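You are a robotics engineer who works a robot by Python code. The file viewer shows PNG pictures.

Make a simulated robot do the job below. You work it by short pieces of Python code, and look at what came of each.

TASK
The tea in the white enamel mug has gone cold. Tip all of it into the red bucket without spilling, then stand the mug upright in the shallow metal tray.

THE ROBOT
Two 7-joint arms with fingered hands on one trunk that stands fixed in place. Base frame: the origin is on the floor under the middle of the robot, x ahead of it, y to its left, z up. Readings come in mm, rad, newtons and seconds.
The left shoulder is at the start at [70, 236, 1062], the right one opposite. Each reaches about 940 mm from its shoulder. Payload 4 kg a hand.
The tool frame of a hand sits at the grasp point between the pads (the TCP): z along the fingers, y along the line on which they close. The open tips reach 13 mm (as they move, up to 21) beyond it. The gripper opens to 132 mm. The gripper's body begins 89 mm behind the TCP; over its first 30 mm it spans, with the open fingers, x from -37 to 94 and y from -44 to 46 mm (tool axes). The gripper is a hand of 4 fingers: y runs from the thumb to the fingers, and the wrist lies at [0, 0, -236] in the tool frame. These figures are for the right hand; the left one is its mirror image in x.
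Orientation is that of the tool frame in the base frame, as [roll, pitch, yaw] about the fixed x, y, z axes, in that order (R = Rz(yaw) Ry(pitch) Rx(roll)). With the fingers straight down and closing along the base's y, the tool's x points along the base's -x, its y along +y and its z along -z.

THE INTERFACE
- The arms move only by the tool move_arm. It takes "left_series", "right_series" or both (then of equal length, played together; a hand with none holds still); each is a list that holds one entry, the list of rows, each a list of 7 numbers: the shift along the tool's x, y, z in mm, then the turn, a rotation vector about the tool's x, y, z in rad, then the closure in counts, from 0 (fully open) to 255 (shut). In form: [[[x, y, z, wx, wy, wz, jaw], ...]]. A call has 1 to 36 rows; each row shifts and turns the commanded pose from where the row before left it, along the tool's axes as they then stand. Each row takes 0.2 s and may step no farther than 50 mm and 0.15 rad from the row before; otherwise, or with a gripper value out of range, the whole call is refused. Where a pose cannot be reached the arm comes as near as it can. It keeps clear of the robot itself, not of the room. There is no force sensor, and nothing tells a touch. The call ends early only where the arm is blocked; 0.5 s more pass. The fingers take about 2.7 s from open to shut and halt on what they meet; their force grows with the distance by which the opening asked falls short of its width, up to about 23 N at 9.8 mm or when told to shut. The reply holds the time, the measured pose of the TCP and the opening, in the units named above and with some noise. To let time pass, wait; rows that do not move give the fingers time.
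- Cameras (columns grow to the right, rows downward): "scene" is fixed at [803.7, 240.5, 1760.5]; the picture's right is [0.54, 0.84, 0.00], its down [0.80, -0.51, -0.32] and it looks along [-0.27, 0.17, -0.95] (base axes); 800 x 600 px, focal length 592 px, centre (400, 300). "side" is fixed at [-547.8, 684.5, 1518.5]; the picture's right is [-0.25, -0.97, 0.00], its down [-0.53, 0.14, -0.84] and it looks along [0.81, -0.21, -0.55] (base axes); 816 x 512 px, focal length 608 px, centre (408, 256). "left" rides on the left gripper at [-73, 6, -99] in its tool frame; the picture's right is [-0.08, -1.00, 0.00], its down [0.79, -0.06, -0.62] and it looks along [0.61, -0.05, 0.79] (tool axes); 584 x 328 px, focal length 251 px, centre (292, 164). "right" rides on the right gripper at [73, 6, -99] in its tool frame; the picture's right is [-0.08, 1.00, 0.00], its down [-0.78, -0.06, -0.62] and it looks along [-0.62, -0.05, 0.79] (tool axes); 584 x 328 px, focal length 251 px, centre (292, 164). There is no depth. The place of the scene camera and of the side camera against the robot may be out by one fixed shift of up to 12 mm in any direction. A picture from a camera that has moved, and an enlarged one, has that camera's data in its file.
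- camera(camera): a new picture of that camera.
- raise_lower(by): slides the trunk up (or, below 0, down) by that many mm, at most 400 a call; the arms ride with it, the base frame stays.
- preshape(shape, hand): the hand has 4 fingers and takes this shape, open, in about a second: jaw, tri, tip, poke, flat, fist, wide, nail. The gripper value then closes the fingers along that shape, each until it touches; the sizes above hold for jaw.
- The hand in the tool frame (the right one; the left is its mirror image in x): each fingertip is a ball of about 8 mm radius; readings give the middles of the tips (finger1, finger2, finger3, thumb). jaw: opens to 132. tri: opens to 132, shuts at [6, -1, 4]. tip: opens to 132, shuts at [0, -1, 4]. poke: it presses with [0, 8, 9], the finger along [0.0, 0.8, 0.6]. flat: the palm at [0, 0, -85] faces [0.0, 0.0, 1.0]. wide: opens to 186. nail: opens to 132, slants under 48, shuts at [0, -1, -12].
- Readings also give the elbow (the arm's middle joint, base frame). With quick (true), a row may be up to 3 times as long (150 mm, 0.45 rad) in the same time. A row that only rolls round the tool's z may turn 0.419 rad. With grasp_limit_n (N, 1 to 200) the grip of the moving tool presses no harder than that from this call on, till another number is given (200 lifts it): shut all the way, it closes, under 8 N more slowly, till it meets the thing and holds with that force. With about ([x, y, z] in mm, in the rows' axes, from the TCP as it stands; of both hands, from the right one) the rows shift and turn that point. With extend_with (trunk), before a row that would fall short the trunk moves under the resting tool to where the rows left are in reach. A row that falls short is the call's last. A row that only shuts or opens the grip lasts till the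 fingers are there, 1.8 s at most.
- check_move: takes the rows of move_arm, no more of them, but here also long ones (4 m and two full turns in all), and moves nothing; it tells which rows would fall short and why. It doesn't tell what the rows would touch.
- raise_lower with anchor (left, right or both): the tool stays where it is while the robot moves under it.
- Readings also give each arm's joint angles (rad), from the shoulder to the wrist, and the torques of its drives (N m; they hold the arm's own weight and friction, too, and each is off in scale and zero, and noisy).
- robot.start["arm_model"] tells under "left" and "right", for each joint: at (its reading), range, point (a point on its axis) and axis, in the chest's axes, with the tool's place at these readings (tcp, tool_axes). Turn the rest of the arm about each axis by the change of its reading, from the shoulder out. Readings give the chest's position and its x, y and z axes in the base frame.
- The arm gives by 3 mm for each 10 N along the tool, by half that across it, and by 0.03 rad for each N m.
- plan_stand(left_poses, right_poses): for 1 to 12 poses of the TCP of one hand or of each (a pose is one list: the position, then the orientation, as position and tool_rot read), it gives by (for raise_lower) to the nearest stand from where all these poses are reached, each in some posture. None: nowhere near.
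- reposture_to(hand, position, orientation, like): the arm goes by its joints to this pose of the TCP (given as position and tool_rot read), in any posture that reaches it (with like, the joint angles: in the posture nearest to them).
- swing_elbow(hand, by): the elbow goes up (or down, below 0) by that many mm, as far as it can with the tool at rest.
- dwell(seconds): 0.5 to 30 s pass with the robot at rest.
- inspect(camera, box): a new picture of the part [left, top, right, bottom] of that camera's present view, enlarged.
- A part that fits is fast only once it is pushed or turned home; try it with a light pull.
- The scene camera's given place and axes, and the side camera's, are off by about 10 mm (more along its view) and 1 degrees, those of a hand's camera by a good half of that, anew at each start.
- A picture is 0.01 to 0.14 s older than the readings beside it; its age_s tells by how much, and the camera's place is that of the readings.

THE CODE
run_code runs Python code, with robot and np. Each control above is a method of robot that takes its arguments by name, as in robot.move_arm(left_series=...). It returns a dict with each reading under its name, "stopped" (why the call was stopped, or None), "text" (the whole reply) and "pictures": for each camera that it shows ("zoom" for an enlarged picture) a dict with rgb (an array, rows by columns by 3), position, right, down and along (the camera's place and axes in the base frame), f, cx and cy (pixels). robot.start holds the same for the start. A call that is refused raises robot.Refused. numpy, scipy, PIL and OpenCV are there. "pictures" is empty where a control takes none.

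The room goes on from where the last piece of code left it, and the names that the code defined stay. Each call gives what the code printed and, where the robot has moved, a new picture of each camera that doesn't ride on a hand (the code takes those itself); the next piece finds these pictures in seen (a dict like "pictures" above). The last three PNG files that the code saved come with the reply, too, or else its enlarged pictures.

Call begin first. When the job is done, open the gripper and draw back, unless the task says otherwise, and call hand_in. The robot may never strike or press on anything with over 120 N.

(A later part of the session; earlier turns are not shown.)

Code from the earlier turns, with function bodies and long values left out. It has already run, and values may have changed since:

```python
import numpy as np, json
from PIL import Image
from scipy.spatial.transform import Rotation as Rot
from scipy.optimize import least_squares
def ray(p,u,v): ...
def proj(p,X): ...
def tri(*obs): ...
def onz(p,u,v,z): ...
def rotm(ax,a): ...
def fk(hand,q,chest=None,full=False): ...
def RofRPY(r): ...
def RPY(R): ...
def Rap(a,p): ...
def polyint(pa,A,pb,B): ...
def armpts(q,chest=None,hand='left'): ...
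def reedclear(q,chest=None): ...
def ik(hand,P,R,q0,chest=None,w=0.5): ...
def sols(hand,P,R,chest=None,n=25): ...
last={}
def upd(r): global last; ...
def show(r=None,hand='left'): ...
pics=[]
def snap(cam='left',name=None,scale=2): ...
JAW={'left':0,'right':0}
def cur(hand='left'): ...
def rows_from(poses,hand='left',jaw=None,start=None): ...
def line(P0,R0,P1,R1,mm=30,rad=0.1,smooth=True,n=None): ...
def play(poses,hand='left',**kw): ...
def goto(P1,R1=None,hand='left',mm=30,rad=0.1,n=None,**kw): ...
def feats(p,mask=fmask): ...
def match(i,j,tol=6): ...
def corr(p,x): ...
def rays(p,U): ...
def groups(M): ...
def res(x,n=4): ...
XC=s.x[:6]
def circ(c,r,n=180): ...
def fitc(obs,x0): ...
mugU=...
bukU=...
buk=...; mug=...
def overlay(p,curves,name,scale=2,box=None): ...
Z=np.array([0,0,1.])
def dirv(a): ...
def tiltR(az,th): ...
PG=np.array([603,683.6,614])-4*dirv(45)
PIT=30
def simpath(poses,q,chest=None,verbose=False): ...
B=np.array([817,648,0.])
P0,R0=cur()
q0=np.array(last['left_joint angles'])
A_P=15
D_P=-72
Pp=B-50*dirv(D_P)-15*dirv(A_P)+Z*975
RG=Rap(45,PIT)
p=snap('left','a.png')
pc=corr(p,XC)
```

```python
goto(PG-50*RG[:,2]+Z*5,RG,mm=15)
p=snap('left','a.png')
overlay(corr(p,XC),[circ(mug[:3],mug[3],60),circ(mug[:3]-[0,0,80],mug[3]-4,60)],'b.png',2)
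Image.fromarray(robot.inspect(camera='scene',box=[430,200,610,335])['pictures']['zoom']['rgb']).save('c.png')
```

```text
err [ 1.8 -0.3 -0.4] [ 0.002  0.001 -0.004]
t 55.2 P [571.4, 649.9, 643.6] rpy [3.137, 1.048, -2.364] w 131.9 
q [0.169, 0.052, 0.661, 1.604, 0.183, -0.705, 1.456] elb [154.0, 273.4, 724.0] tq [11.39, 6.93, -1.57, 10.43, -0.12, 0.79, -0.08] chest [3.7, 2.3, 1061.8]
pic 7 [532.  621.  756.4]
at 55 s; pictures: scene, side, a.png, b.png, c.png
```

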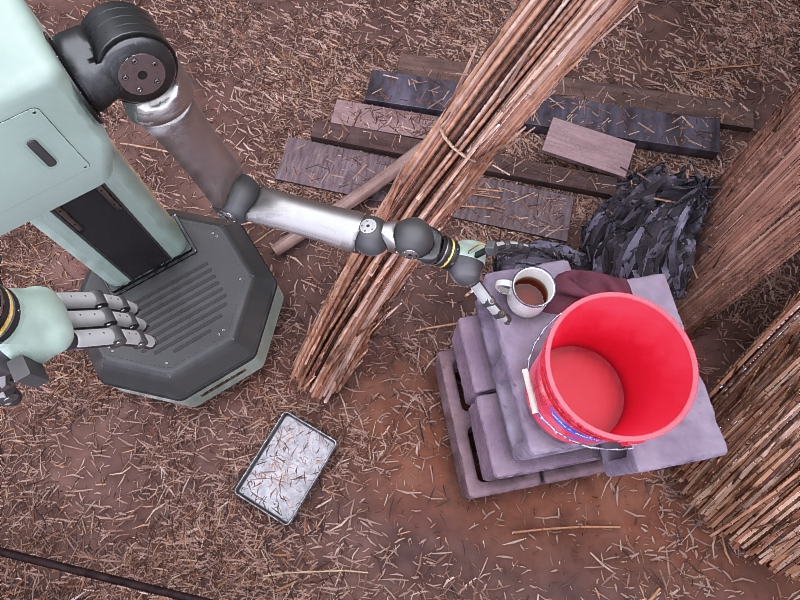

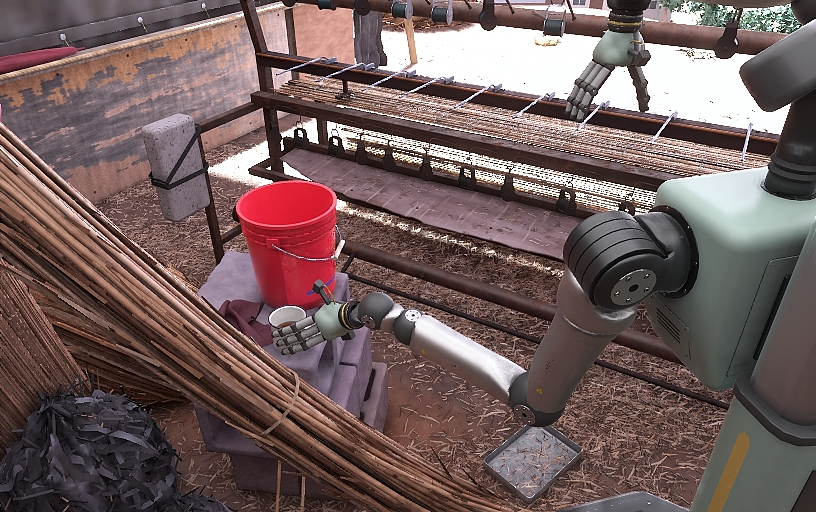

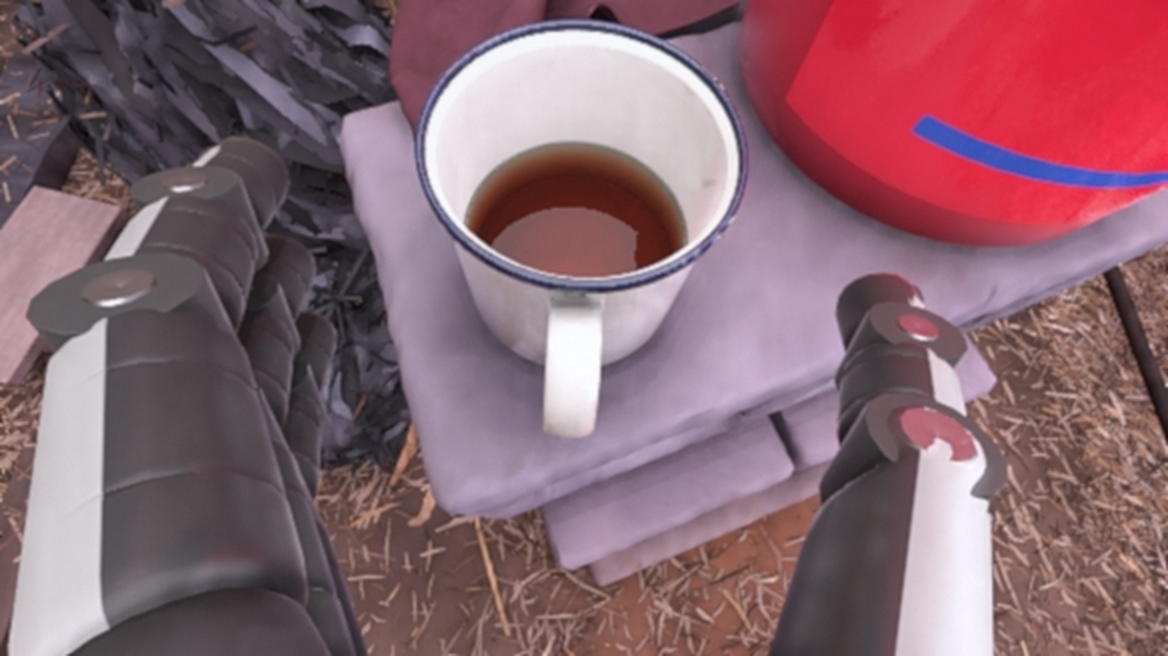

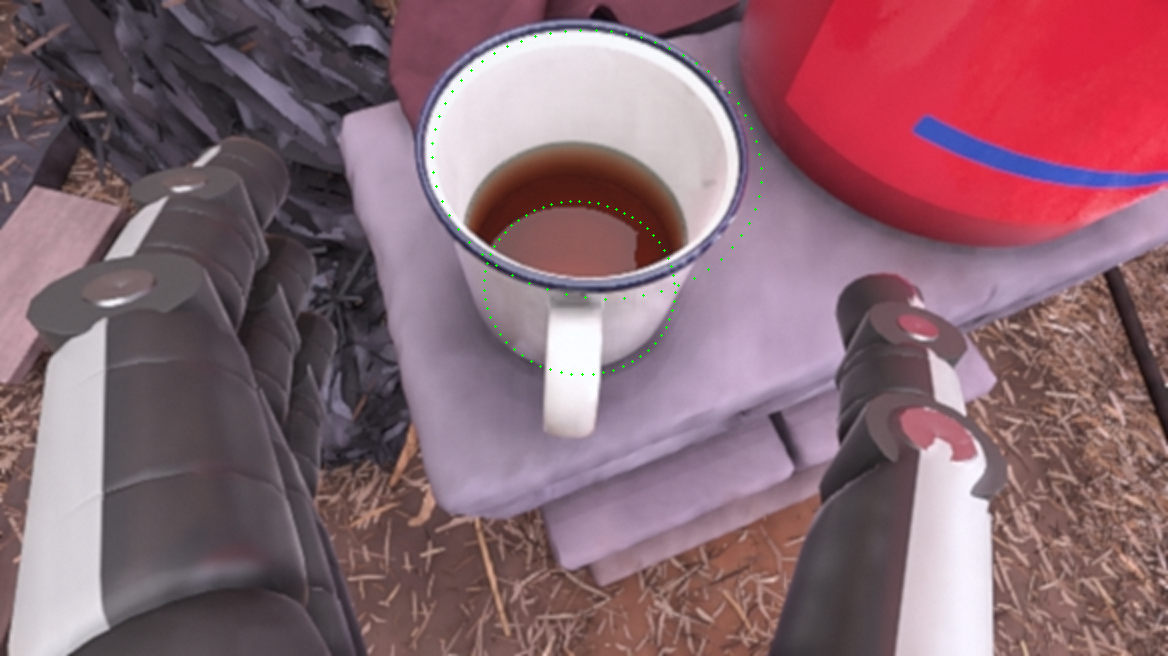

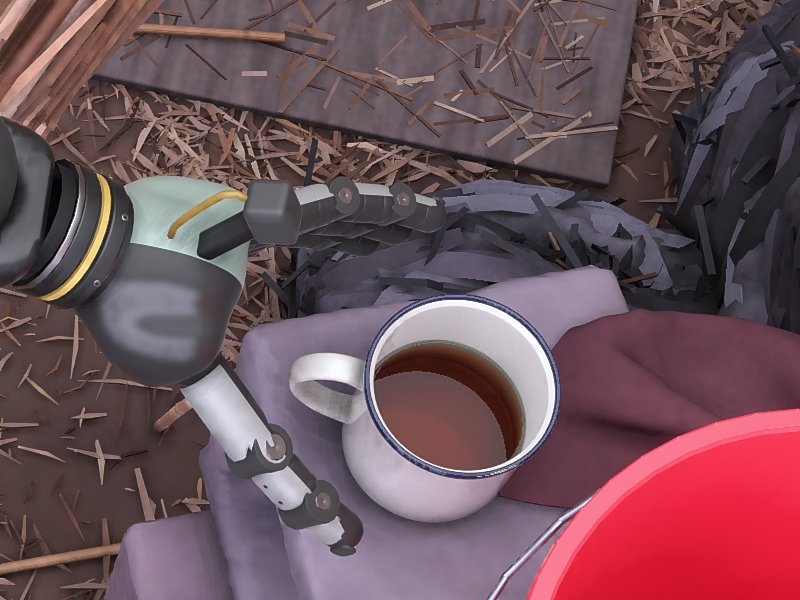

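```python
F=[feats(p) for p in pics]
idx=[0,1,2,3,4,6,7]
M=[]
for a_,i in enumerate(idx):
    for j in idx[a_+1:]:
        m=match(i,j)
        if len(m)>15: M+=m
G=groups(M);print({k:len(v) for k,v in G.items()})
mugO={0:mugU[0],1:mugU[1],2:mugU[2],3:mugU[3],6:[(486,167),(583,89),(681,170),(583,249)],7:[(419,150),(580,22),(745,160),(582,286),(470,243),(700,247),(465,60),(700,68)]}
N=len(pics)
def res2(x):
    m=x[-4:];x=x[:-4]
    out=[res(x,N)]
    for i,U in mugO.items():
        p=corr(corr(pics[i],x[:6]),x[6+6*i:12+6*i]);d=rays(p,np.array(U)/2);o=p['position'];k=(m[2]-o[2])/d[:,2];X=o+d*k[:,None]
        out.append((np.linalg.norm(X[:,:2]-m[:2],axis=1)-m[3])/k*251/0.5)
    return np.concatenate(out)
s=least_squares(res2,np.r_[np.zeros(6+6*N),mug],loss='soft_l1',x_scale=np.r_[np.tile([.01]*3+[4]*3,N+1),[4]*4]);print(s.x[:-4].reshape(-1,6),s.x[-4:])
XC=s.x[:6];mug=s.x[-4:]
C=[corr(corr(pics[i],s.x[:6]),s.x[6+6*i:12+6*i]) for i in range(N)]
for (i,j),A in G.items():
    ZZ=np.array([tri((C[i],*a[:2]),(C[j],*a[2:]))[0] for a in A]);print(i,j,np.percentile(ZZ[:,2],[10,30,50,70,90]).round())
P0,R0=cur()
tips=np.array(last['left_fingertips'])@R0.T+P0
print(proj(pics[7],tips)*2,proj(corr(pics[7],XC),tips)*2)
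def ball(c,p,r=8):
    d=c-p['position'];d/=np.linalg.norm(d);u=np.cross(d,Z);u/=np.linalg.norm(u);v=np.cross(d,u);t=np.linspace(0,6.28,30);return c+r*(np.outer(np.cos(t),u)+np.outer(np.sin(t),v))
pc=corr(pics[7],XC)
overlay(pc,[circ(mug[:3],mug[3],60),circ(mug[:3]-[0,0,78],mug[3]-4,60)]+[ball(t,pc) for t in tips],'b.png',2)
```

```text
{(0, 1): 111, (0, 2): 306, (0, 3): 344, (0, 6): 152, (0, 7): 43, (1, 2): 58, (1, 3): 91, (1, 4): 85, (1, 6): 67, (1, 7): 38, (2, 3): 198, (2, 6): 87, (2, 7): 29, (3, 6): 551, (3, 7): 201, (6, 7): 420}
[[-0.011  0.     0.002 -1.977  0.192 -0.667]
 [ 0.001 -0.001  0.001 -0.26   0.342  1.156]
 [-0.001 -0.002  0.001  0.27  -0.36   0.161]
 [ 0.001 -0.001 -0.001 -0.182 -0.468 -0.482]
 [-0.001 -0.    -0.001 -1.055 -1.517  0.107]
 [-0.003  0.002  0.001 -0.148  0.053 -0.069]
 [-0.     0.    -0.     0.    -0.    -0.   ]
 [ 0.001  0.001 -0.001  0.312  1.32  -0.007]
 [ 0.     0.001  0.001  0.917  0.438 -0.502]] [601.826 686.288 650.509  43.561]
0 1 [ -2.   3.   7.  14. 378.]
0 2 [ -7.   2.   7.  18. 234.]
0 3 [-10.   3.  19. 126. 456.]
0 6 [ -1.   9.  47. 143. 423.]
0 7 [ -1.   5.  13. 338. 386.]
1 2 [ -2.   4.   7.  15. 571.]
1 3 [-5.  1.  5.  9. 18.]
1 4 [ 26. 406. 414. 419. 589.]
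1 6 [ -4.   3.   8.  18. 161.]
1 7 [ -1.   9.  11.  19. 197.]
2 3 [ -6.   0.  10.  43. 331.]
2 6 [ -1.   3.  13.  50. 316.]
2 7 [ -2.   6.  11.  40. 343.]
3 6 [ -9.   7.  20.  55. 372.]
3 7 [ -3.   5.  11.  17. 384.]
6 7 [ -1.   8.  15.  22. 373.]
[[261.297 199.671]
 [292.671 287.894]
 [311.887 358.647]
 [884.785 329.801]] [[270.89  194.247]
 [301.76  282.291]
 [320.496 352.751]
 [890.714 322.743]]
at 55 s; pictures: b.png
```

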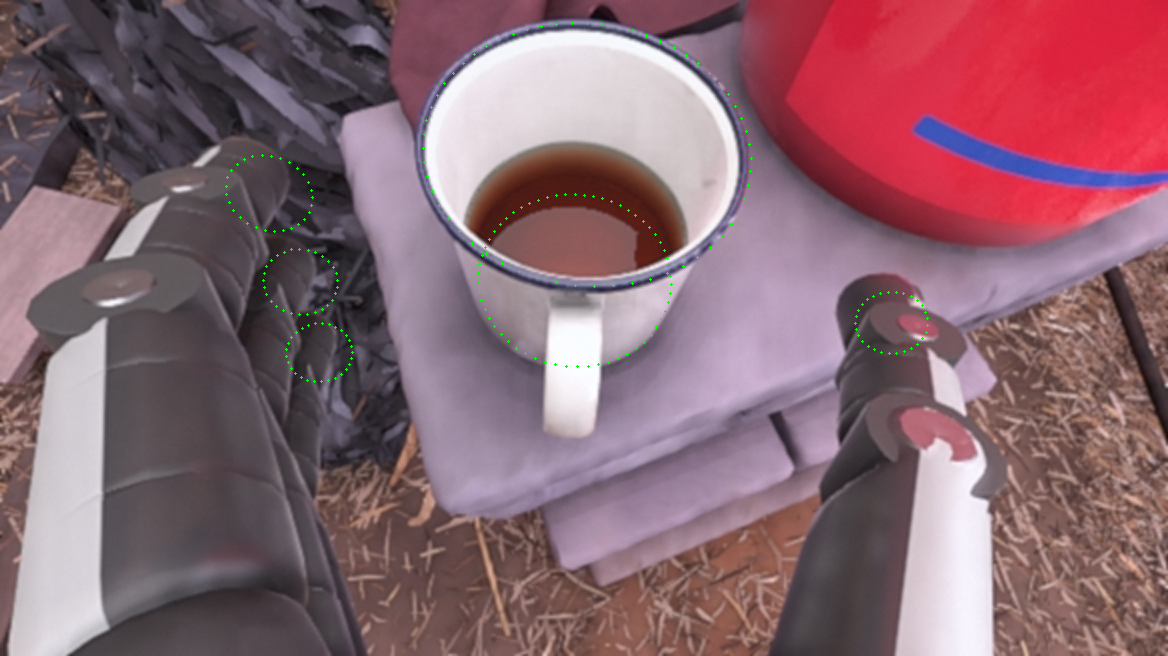

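```python
tipU=np.array([(247,180),(279,272),(302,342),(877,312)])/2
def res3(x):
    return np.r_[res2(x),((proj(corr(pics[7],x[:6]),tips)-tipU)/0.7).ravel()]
s=least_squares(res3,s.x,loss='soft_l1',x_scale=np.r_[np.tile([.01]*3+[4]*3,N+1),[4]*4]);print(s.x[:-4].reshape(-1,6),s.x[-4:],s.fun[-8:])
XC=s.x[:6];mug=s.x[-4:]
C=[corr(corr(pics[i],s.x[:6]),s.x[6+6*i:12+6*i]) for i in range(N)]
buk,e=fitc(list(zip(C[:3],bukU))+[(C[4],[(424,400),(630,194),(690,654),(490,590),(490,255),(780,237)])],buk);print(buk,e)
PG=np.array([mug[0],mug[1],mug[2]-35])-4*dirv(45);print(PG)
goto(PG,RG,mm=10)
p=snap('left','a.png')
Image.fromarray(robot.inspect(camera='scene',box=[450,220,590,325])['pictures']['zoom']['rgb']).save('b.png')
Image.fromarray(robot.inspect(camera='side',box=[230,280,370,370])['pictures']['zoom']['rgb']).save('c.png')
```

```text
[[-0.01   0.001  0.003  2.195  2.998  0.73 ]
 [ 0.001 -0.001  0.    -0.52   0.53   1.32 ]
 [-0.001 -0.002  0.001  0.423 -0.886  0.274]
 [ 0.001 -0.002 -0.001 -0.318 -0.394 -0.273]
 [-0.001 -0.    -0.001 -1.16  -1.303  0.049]
 [-0.003  0.003  0.002 -0.054 -0.006 -0.083]
 [ 0.     0.    -0.    -0.     0.    -0.   ]
 [ 0.001  0.001 -0.002  0.315  1.389 -0.071]
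 [ 0.     0.001  0.     1.02   0.426 -0.62 ]] [603.797 681.672 648.691  43.568] [-0.299  0.056  1.031 -0.854 -0.327  0.924  0.017  0.109]
[815.382 643.927 833.316 121.692] 2.991078167226204
[600.969 678.844 613.691]
err [-1.8 -1.4  0. ] [ 0.004  0.    -0.004]
t 58.0 P [599.2, 677.4, 613.7] rpy [3.135, 1.05, -2.366] w 131.9 
q [0.26, 0.122, 0.677, 1.374, 0.147, -0.59, 1.475] elb [180.1, 299.2, 736.8] tq [12.96, 7.47, -0.98, 10.04, -0.21, 0.85, -0.09] chest [3.8, 2.4, 1061.8]
pic 8 [561.9 647.5 727.1]
at 58 s; pictures: scene, side, a.png, b.png, c.png
```

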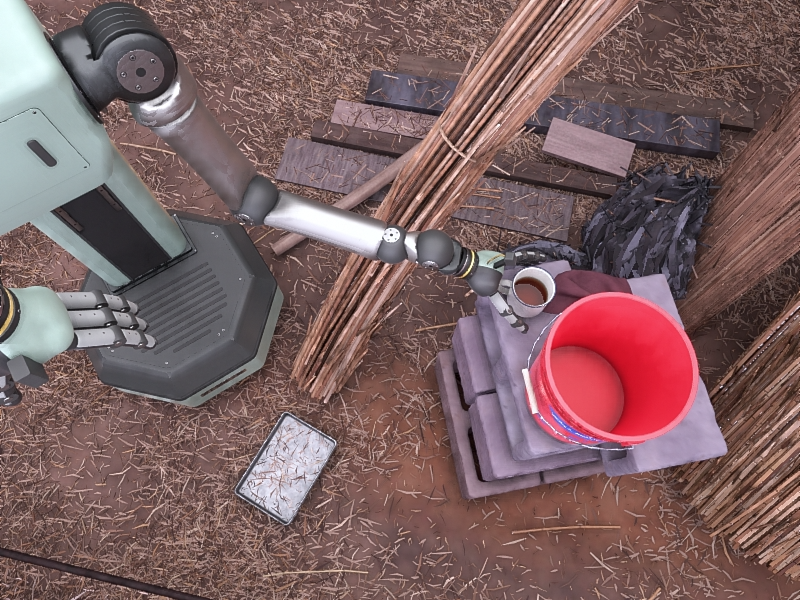

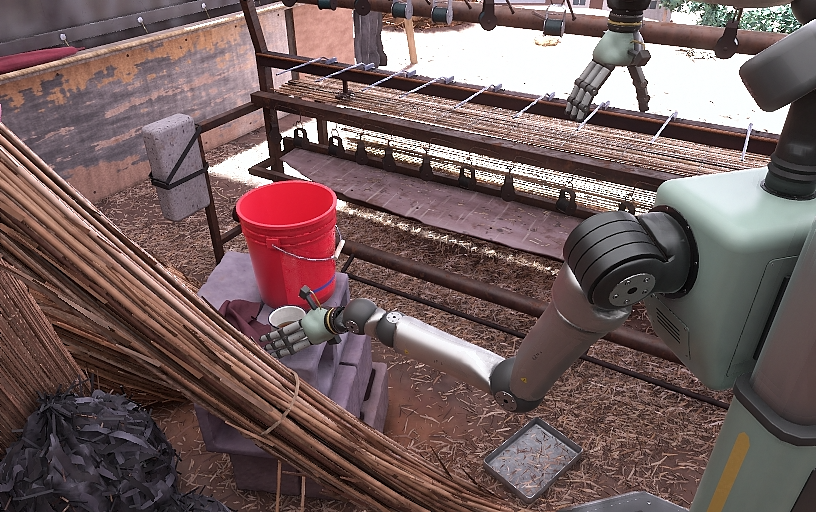

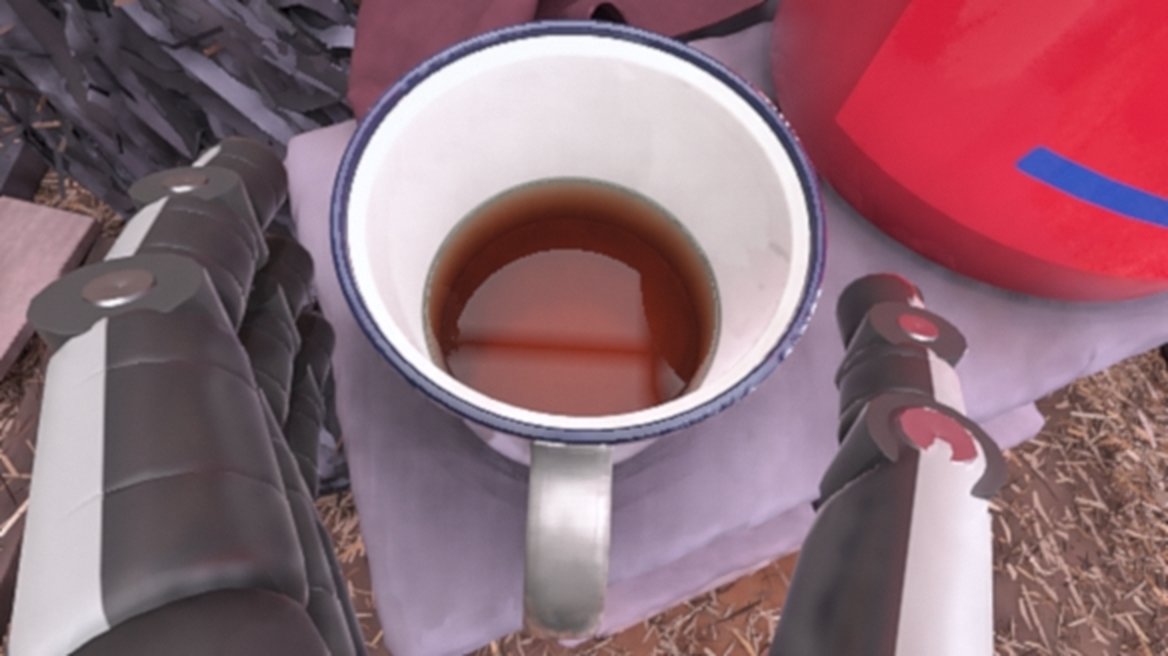

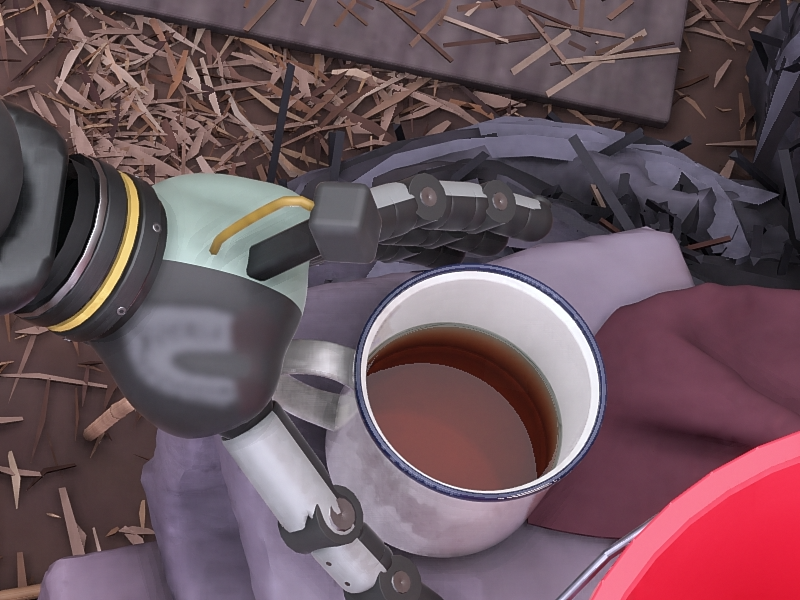

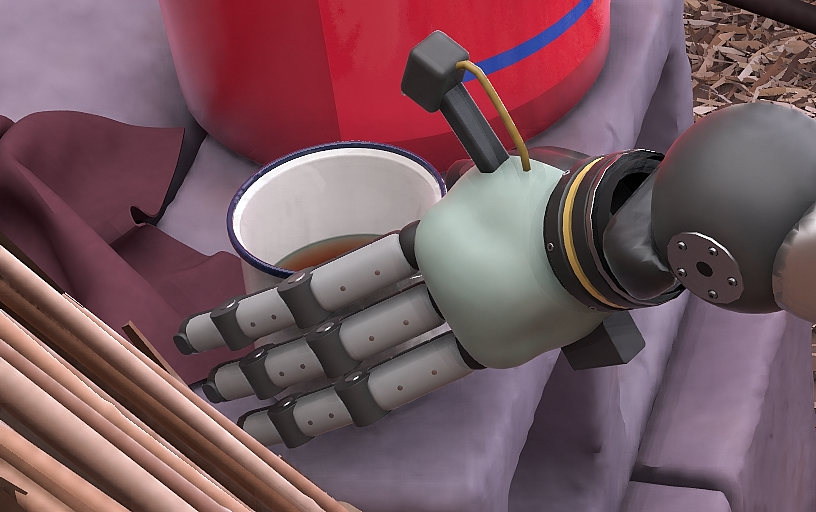

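```python
def rimfit(p,U,r=43.57,tilt=False):
    # returns rim centre (and axis) in base frame from hand picture
    def f(x):
        n=Rot.from_rotvec([x[3],x[4],0]).apply(Z) if tilt else Z
        d=rays(p,np.array(U)/2);o=p['position'];k=((x[:3]-o)@n)/(d@n);X=o+d*k[:,None]
        return np.r_[np.linalg.norm(X-x[:3],axis=1)-r,x[3:]*0.5]
    s=least_squares(f,np.r_[p['position']+p['along']*100,0,0]);return s.x,abs(s.fun).max()
P0,R0=cur()
x,e=rimfit(corr(pics[8],XC),[(338,225),(580,27),(820,235),(580,436),(400,370),(760,378),(410,80),(750,90)]);print(x,e,'in hand az frame',Rap(45,0).T@(x[:3]-P0))
rows=[[0,0,0,0,0,0,j] for j in (20,40,55,65,72,78,84,90,96,102,108,114,120,130,140)]
JAW['left']=255
r=upd(robot.move_arm(left_series=[rows+[[0,0,0,0,0,0,255]]*3]));show();print(r['left_fingertips'])
p=snap('left','a.png')
Image.fromarray(robot.inspect(camera='scene',box=[450,235,590,340])['pictures']['zoom']['rgb']).save('b.png')
Image.fromarray(robot.inspect(camera='side',box=[230,280,370,370])['pictures']['zoom']['rgb']).save('c.png')
```

```text
[603.894 681.001 649.093   0.      0.   ] 0.5798492049393715 in hand az frame [-35.393  -0.773   5.866]
t 64.8 P [599.2, 677.4, 613.5] rpy [3.136, 1.048, -2.365] w 73.1 
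q [0.26, 0.122, 0.677, 1.374, 0.147, -0.592, 1.475] elb [182.5, 298.7, 736.0] tq [12.98, 7.44, -1.56, 10.85, -0.35, 0.89, -0.04] chest [3.8, 2.5, 1061.8]
[[-23.4, 44.3, 5.1], [0.9, 46.1, 4.3], [23.1, 45.2, 5.6], [0.0, -45.8, 4.3]]
pic 9 [562.1 647.7 726.9]
at 65 s; pictures: scene, side, a.png, b.png, c.png
```

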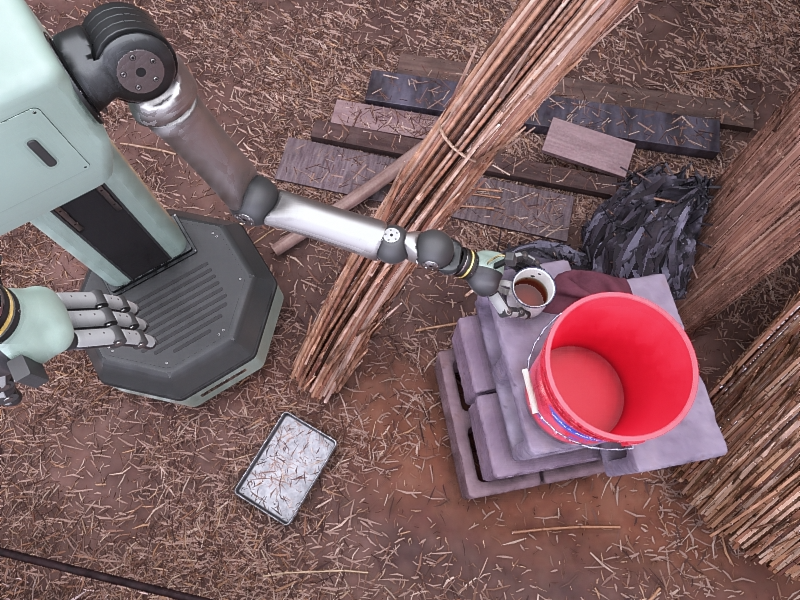

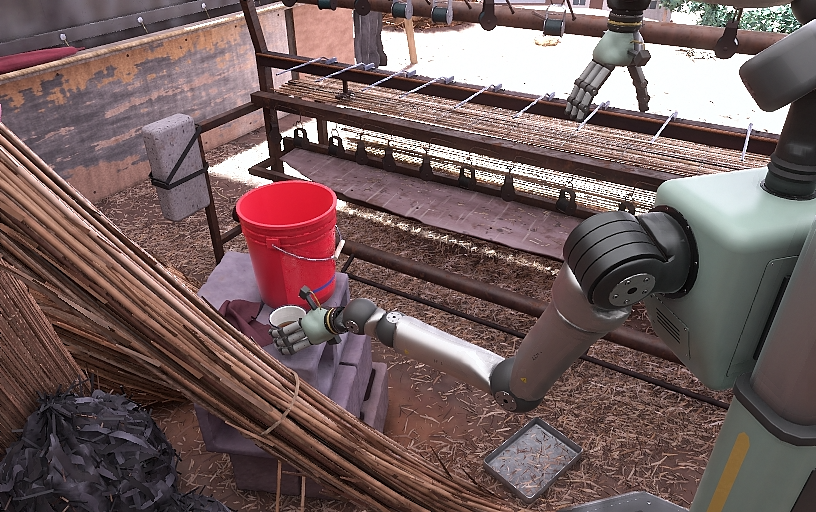

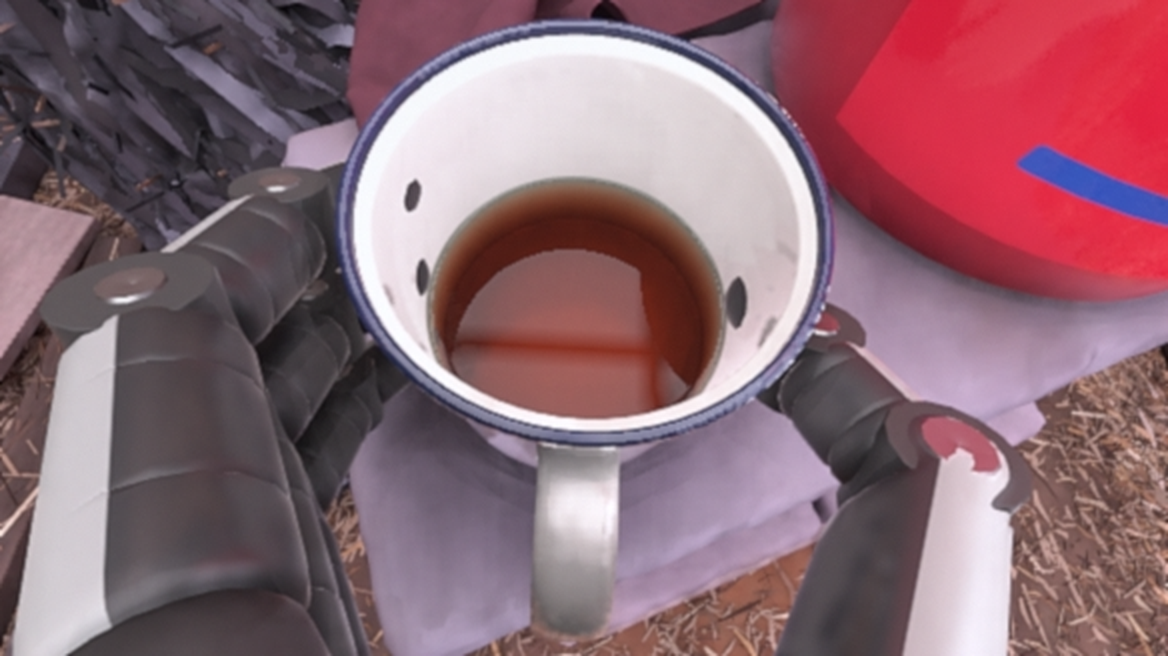

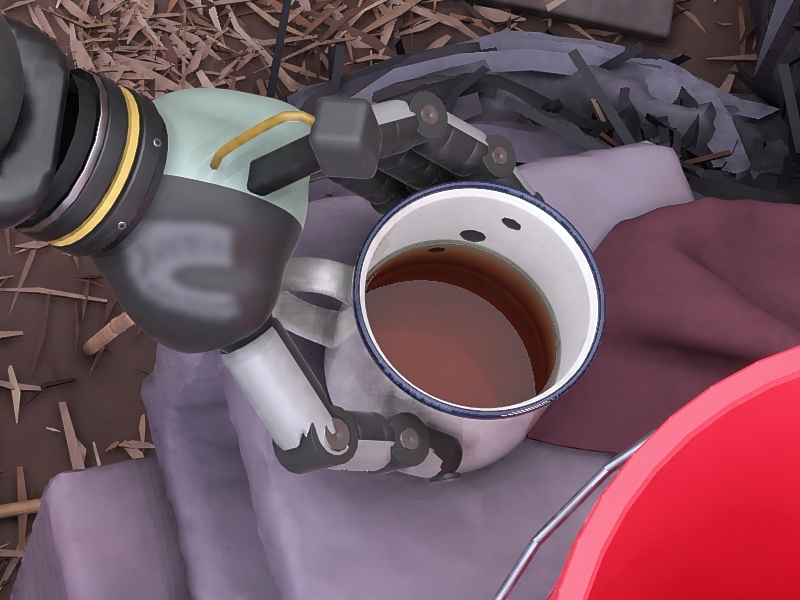

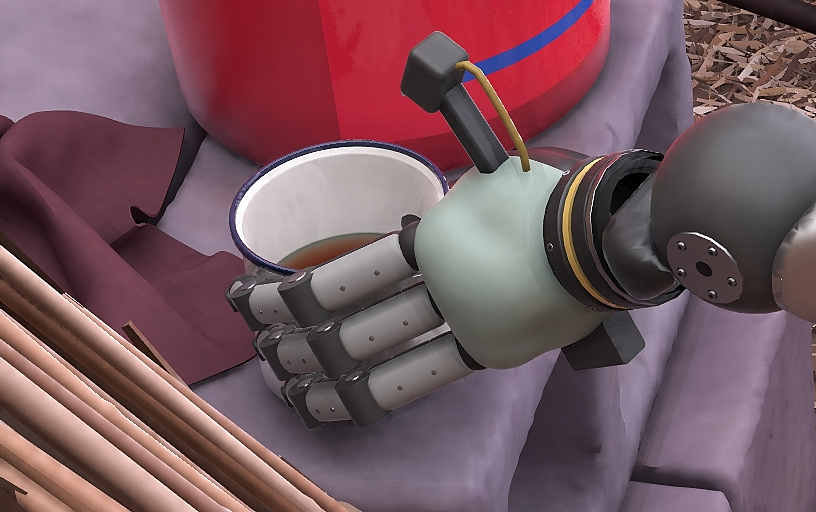

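```python
PGr,RGr=cur()
goto(PGr+Z*30,RGr,n=8)
upd(robot.dwell(seconds=1));show();print(last['left_fingertips'])
p=snap('left','a.png')
Image.fromarray(robot.inspect(camera='side',box=[230,270,370,360])['pictures']['zoom']['rgb']).save('c.png')
```

```text
err [1.  1.3 1.7] [-0.009  0.002  0.005]
t 66.9 P [600.2, 678.7, 645.2] rpy [-3.138, 1.04, -2.352] w 73.2 
q [0.258, 0.129, 0.661, 1.457, 0.168, -0.682, 1.475] elb [183.2, 298.0, 737.5] tq [13.83, 8.23, -1.15, 11.99, -0.36, 1.27, -0.1] chest [3.8, 1.6, 1061.8]
t 67.9 P [600.5, 678.7, 644.9] rpy [-3.138, 1.04, -2.351] w 73.2 
q [0.258, 0.129, 0.661, 1.454, 0.166, -0.681, 1.475] elb [183.2, 298.0, 737.5] tq [14.19, 9.14, -1.24, 12.08, -0.2, 1.35, -0.1] chest [3.7, 1.6, 1061.8]
[[-23.4, 44.3, 5.1], [0.9, 46.1, 4.3], [23.1, 45.2, 5.6], [0.0, -45.8, 4.3]]
pic 10 [561.8 648.7 757.1]
at 68 s; pictures: scene, side, a.png, c.png
```

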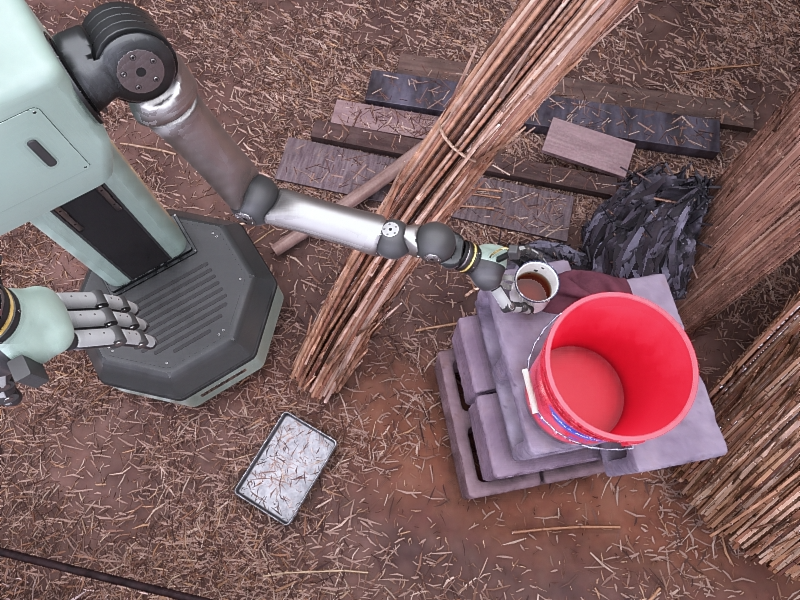

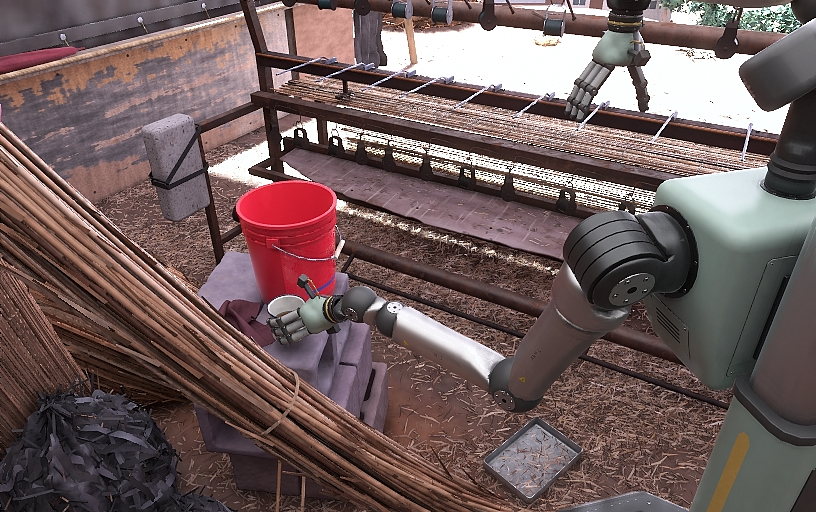

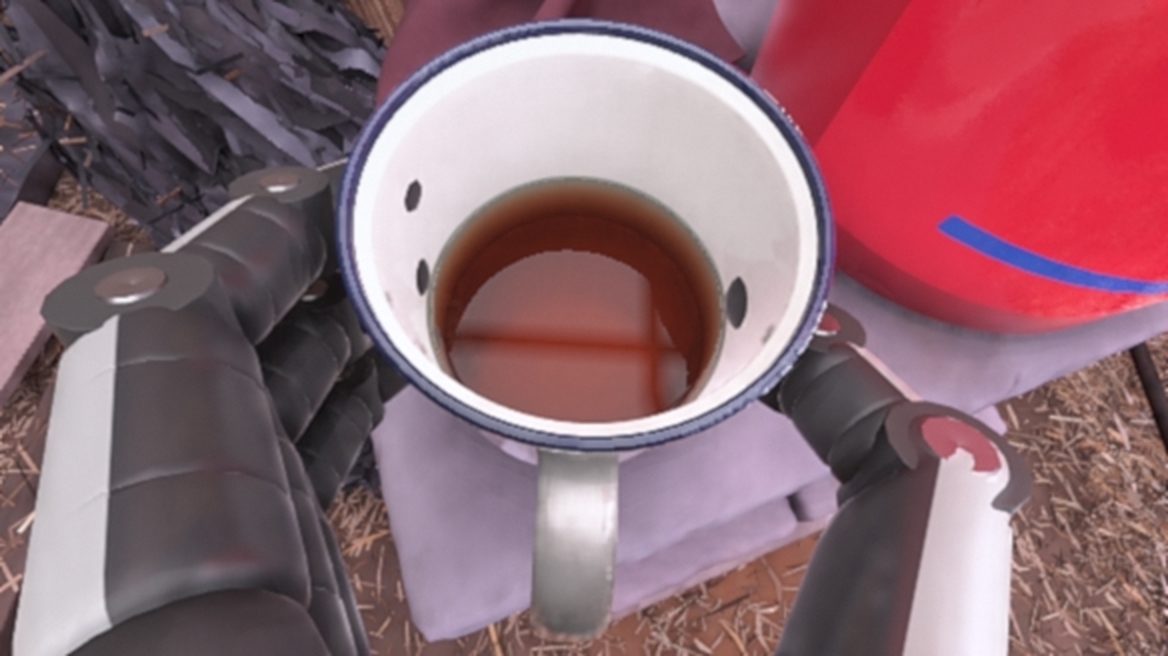

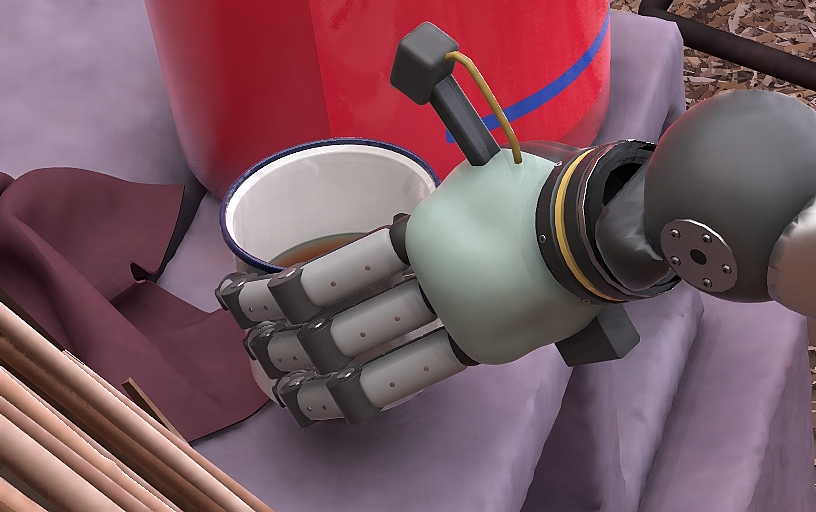

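```python
goto((578,682,935),Rap(45,PIT),n=26)
snap('left','a.png')
B=np.array([816,645,0.])
Pp=B-48*dirv(D_P)-8*dirv(A_P)+Z*935;print(Pp)
goto(Pp,Rap(A_P,PIT),n=26)
upd(robot.dwell(seconds=1))
p=snap('left','b.png')
overlay(corr(p,XC),[circ(buk[:3],buk[3],90)],'c.png',2)
```

```text
err [-0.2 -1.  -1.2] [-0.001  0.001  0.001]
t 73.4 P [577.8, 681.0, 933.8] rpy [-3.142, 1.046, -2.356] w 73.2 
q [0.438, 0.456, 0.464, 1.869, 0.424, -1.426, 1.377] elb [223.3, 402.2, 796.6] tq [15.46, 11.05, 1.8, 8.59, -0.37, 1.24, -0.09] chest [3.8, 1.8, 1061.4]
pic 11 [ 539.   650.8 1046.4]
[793.44 688.58 935.  ]
err [-1.1 -0.6 -0.3] [ 0.009 -0.003  0.005]
t 79.4 P [792.3, 688.0, 934.7] rpy [3.125, 1.052, -2.889] w 73.1 
q [1.098, 0.372, 0.742, 0.962, -0.134, -1.091, 1.052] elb [360.0, 381.5, 939.4] tq [24.28, 6.25, -4.16, 10.35, -0.98, 1.14, -0.1] chest [4.1, 2.5, 1060.3]
pic 12 [ 743.6  679.9 1048.7]
at 80 s; pictures: scene, side, a.png, b.png, c.png
```

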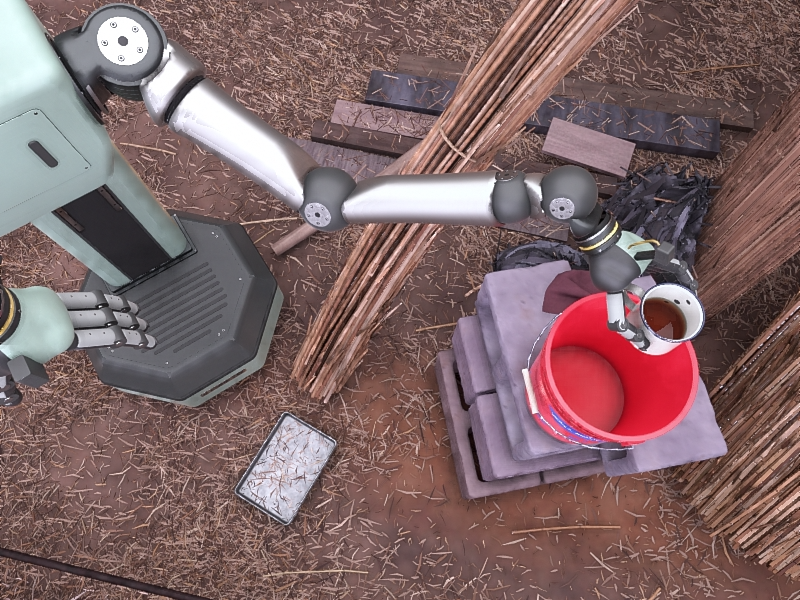

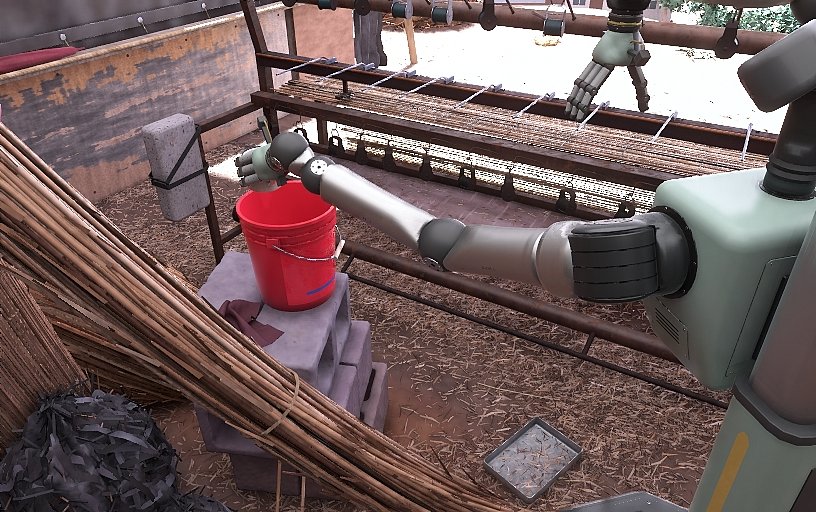

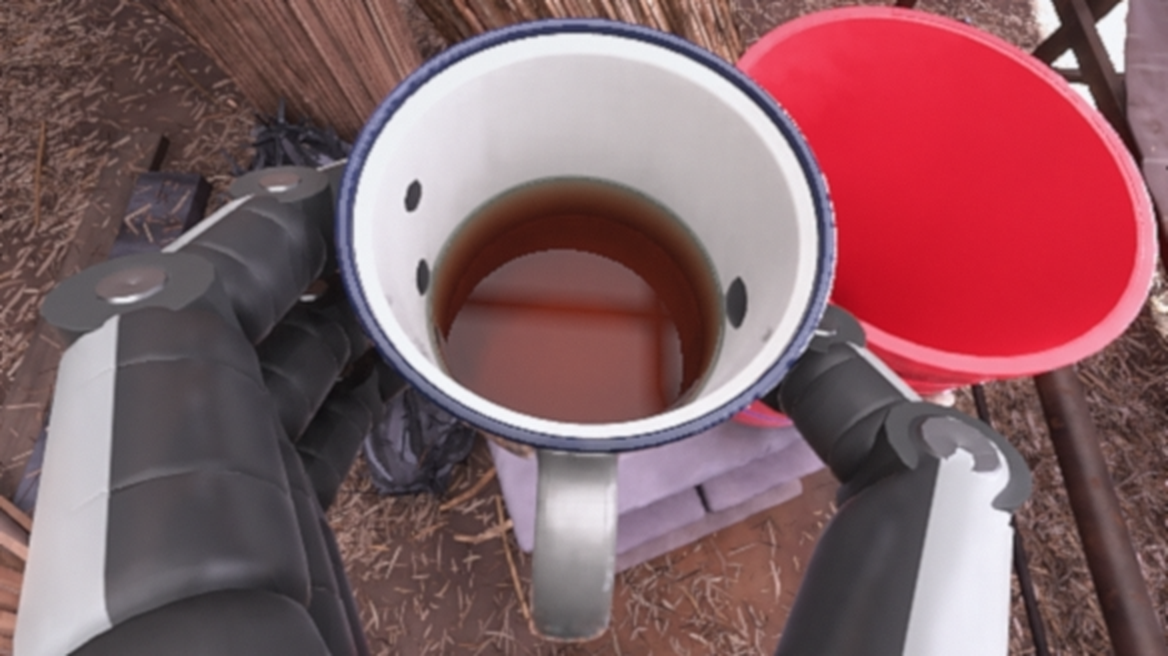

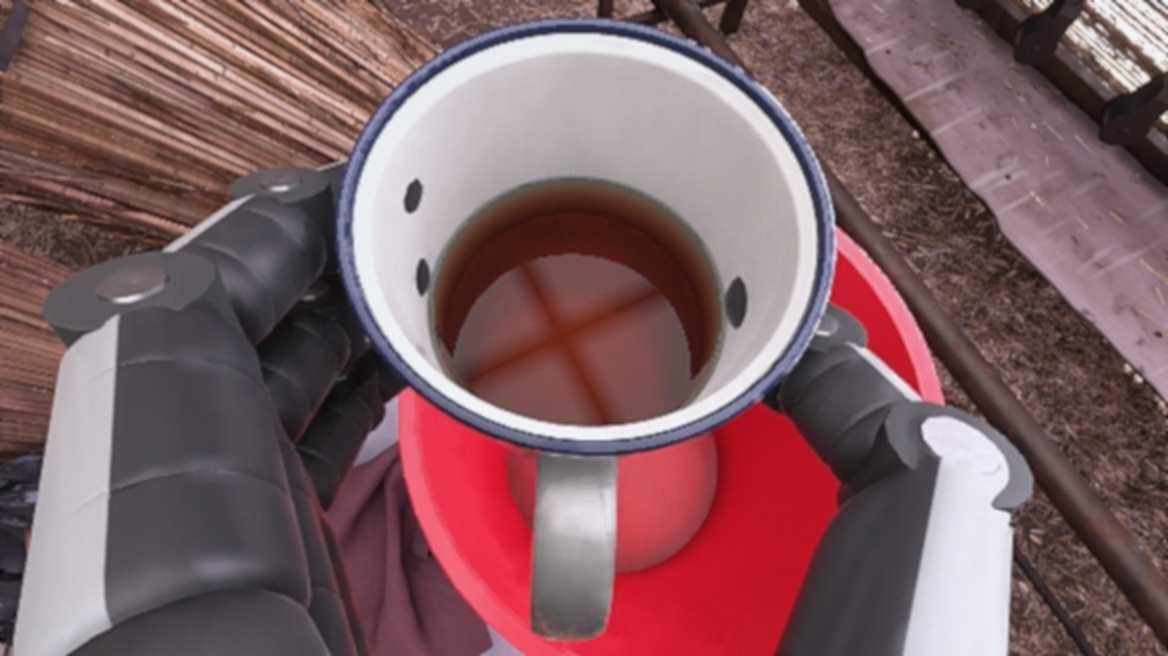

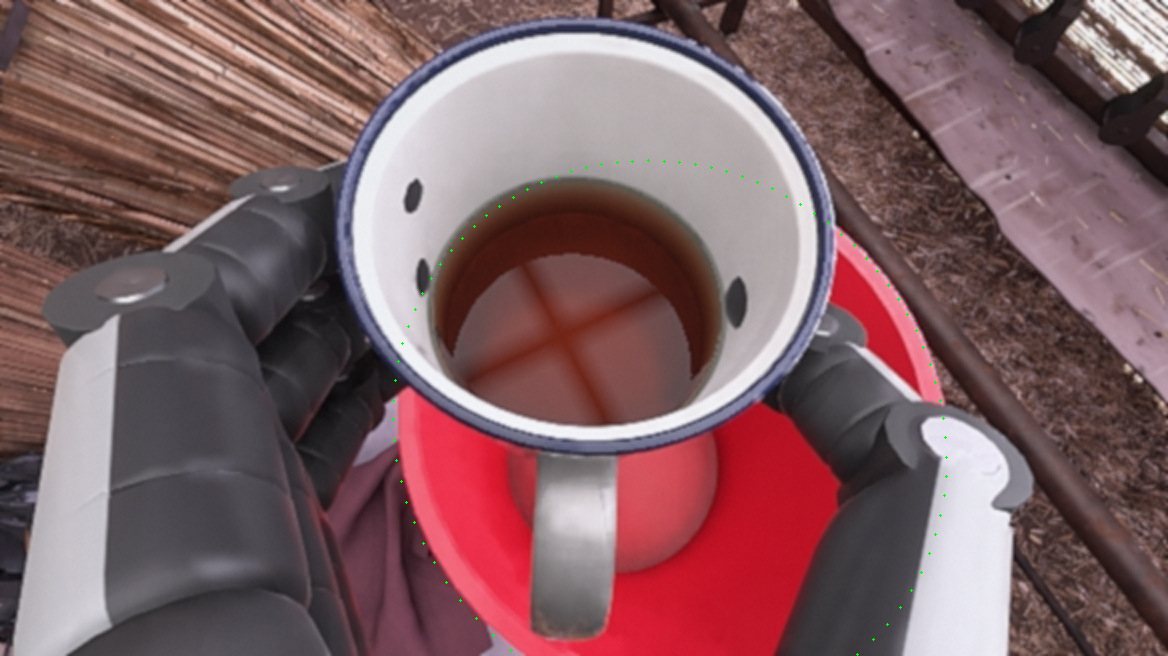

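```python
def pourpose(t):
    return (Pp+Z*(np.interp(t,[0,45,80,95,125],[0,-5,0,3,15])),tiltR(D_P,t)@Rap(A_P,PIT))
def tilt(t0,t1,n):
    return play([pourpose(t0+(t1-t0)*(.5-.5*np.cos(np.pi*i/n))*0.5+(t1-t0)*0.5*i/n) for i in range(1,n+1)])
tilt(0,42,20);snap('left','a.png')
tilt(42,62,20);snap('left','b.png')
Image.fromarray(robot.inspect(camera='scene',box=[520,260,740,450])['pictures']['zoom']['rgb']).save('c.png')
```

```text
err [-1.1 -0.6 -0.8] [-0.008  0.004 -0.004]
t 84.7 P [792.3, 688.0, 929.5] rpy [2.124, 0.677, 2.583] w 72.8 
q [0.869, 0.497, 0.197, 1.103, 0.096, -0.922, 0.874] elb [321.1, 406.6, 890.2] tq [23.51, 8.08, 1.31, 11.09, 0.34, 1.49, -0.07] chest [4.0, 2.4, 1060.3]
pic 13 [ 768.8  607.8 1020.9]
err [0.1 0.2 1.6] [-0.003 -0.005 -0.002]
t 89.6 P [793.5, 688.8, 934.0] rpy [1.872, 0.399, 2.454] w 72.7 
q [0.813, 0.602, -0.089, 1.114, 0.267, -0.819, 0.777] elb [301.7, 429.5, 886.8] tq [21.43, 7.9, 4.28, 10.58, 0.66, 1.27, -0.02] chest [4.6, 3.3, 1063.1]
pic 14 [775.8 582.1 994.2]
at 90 s; pictures: scene, side, a.png, b.png, c.png
```

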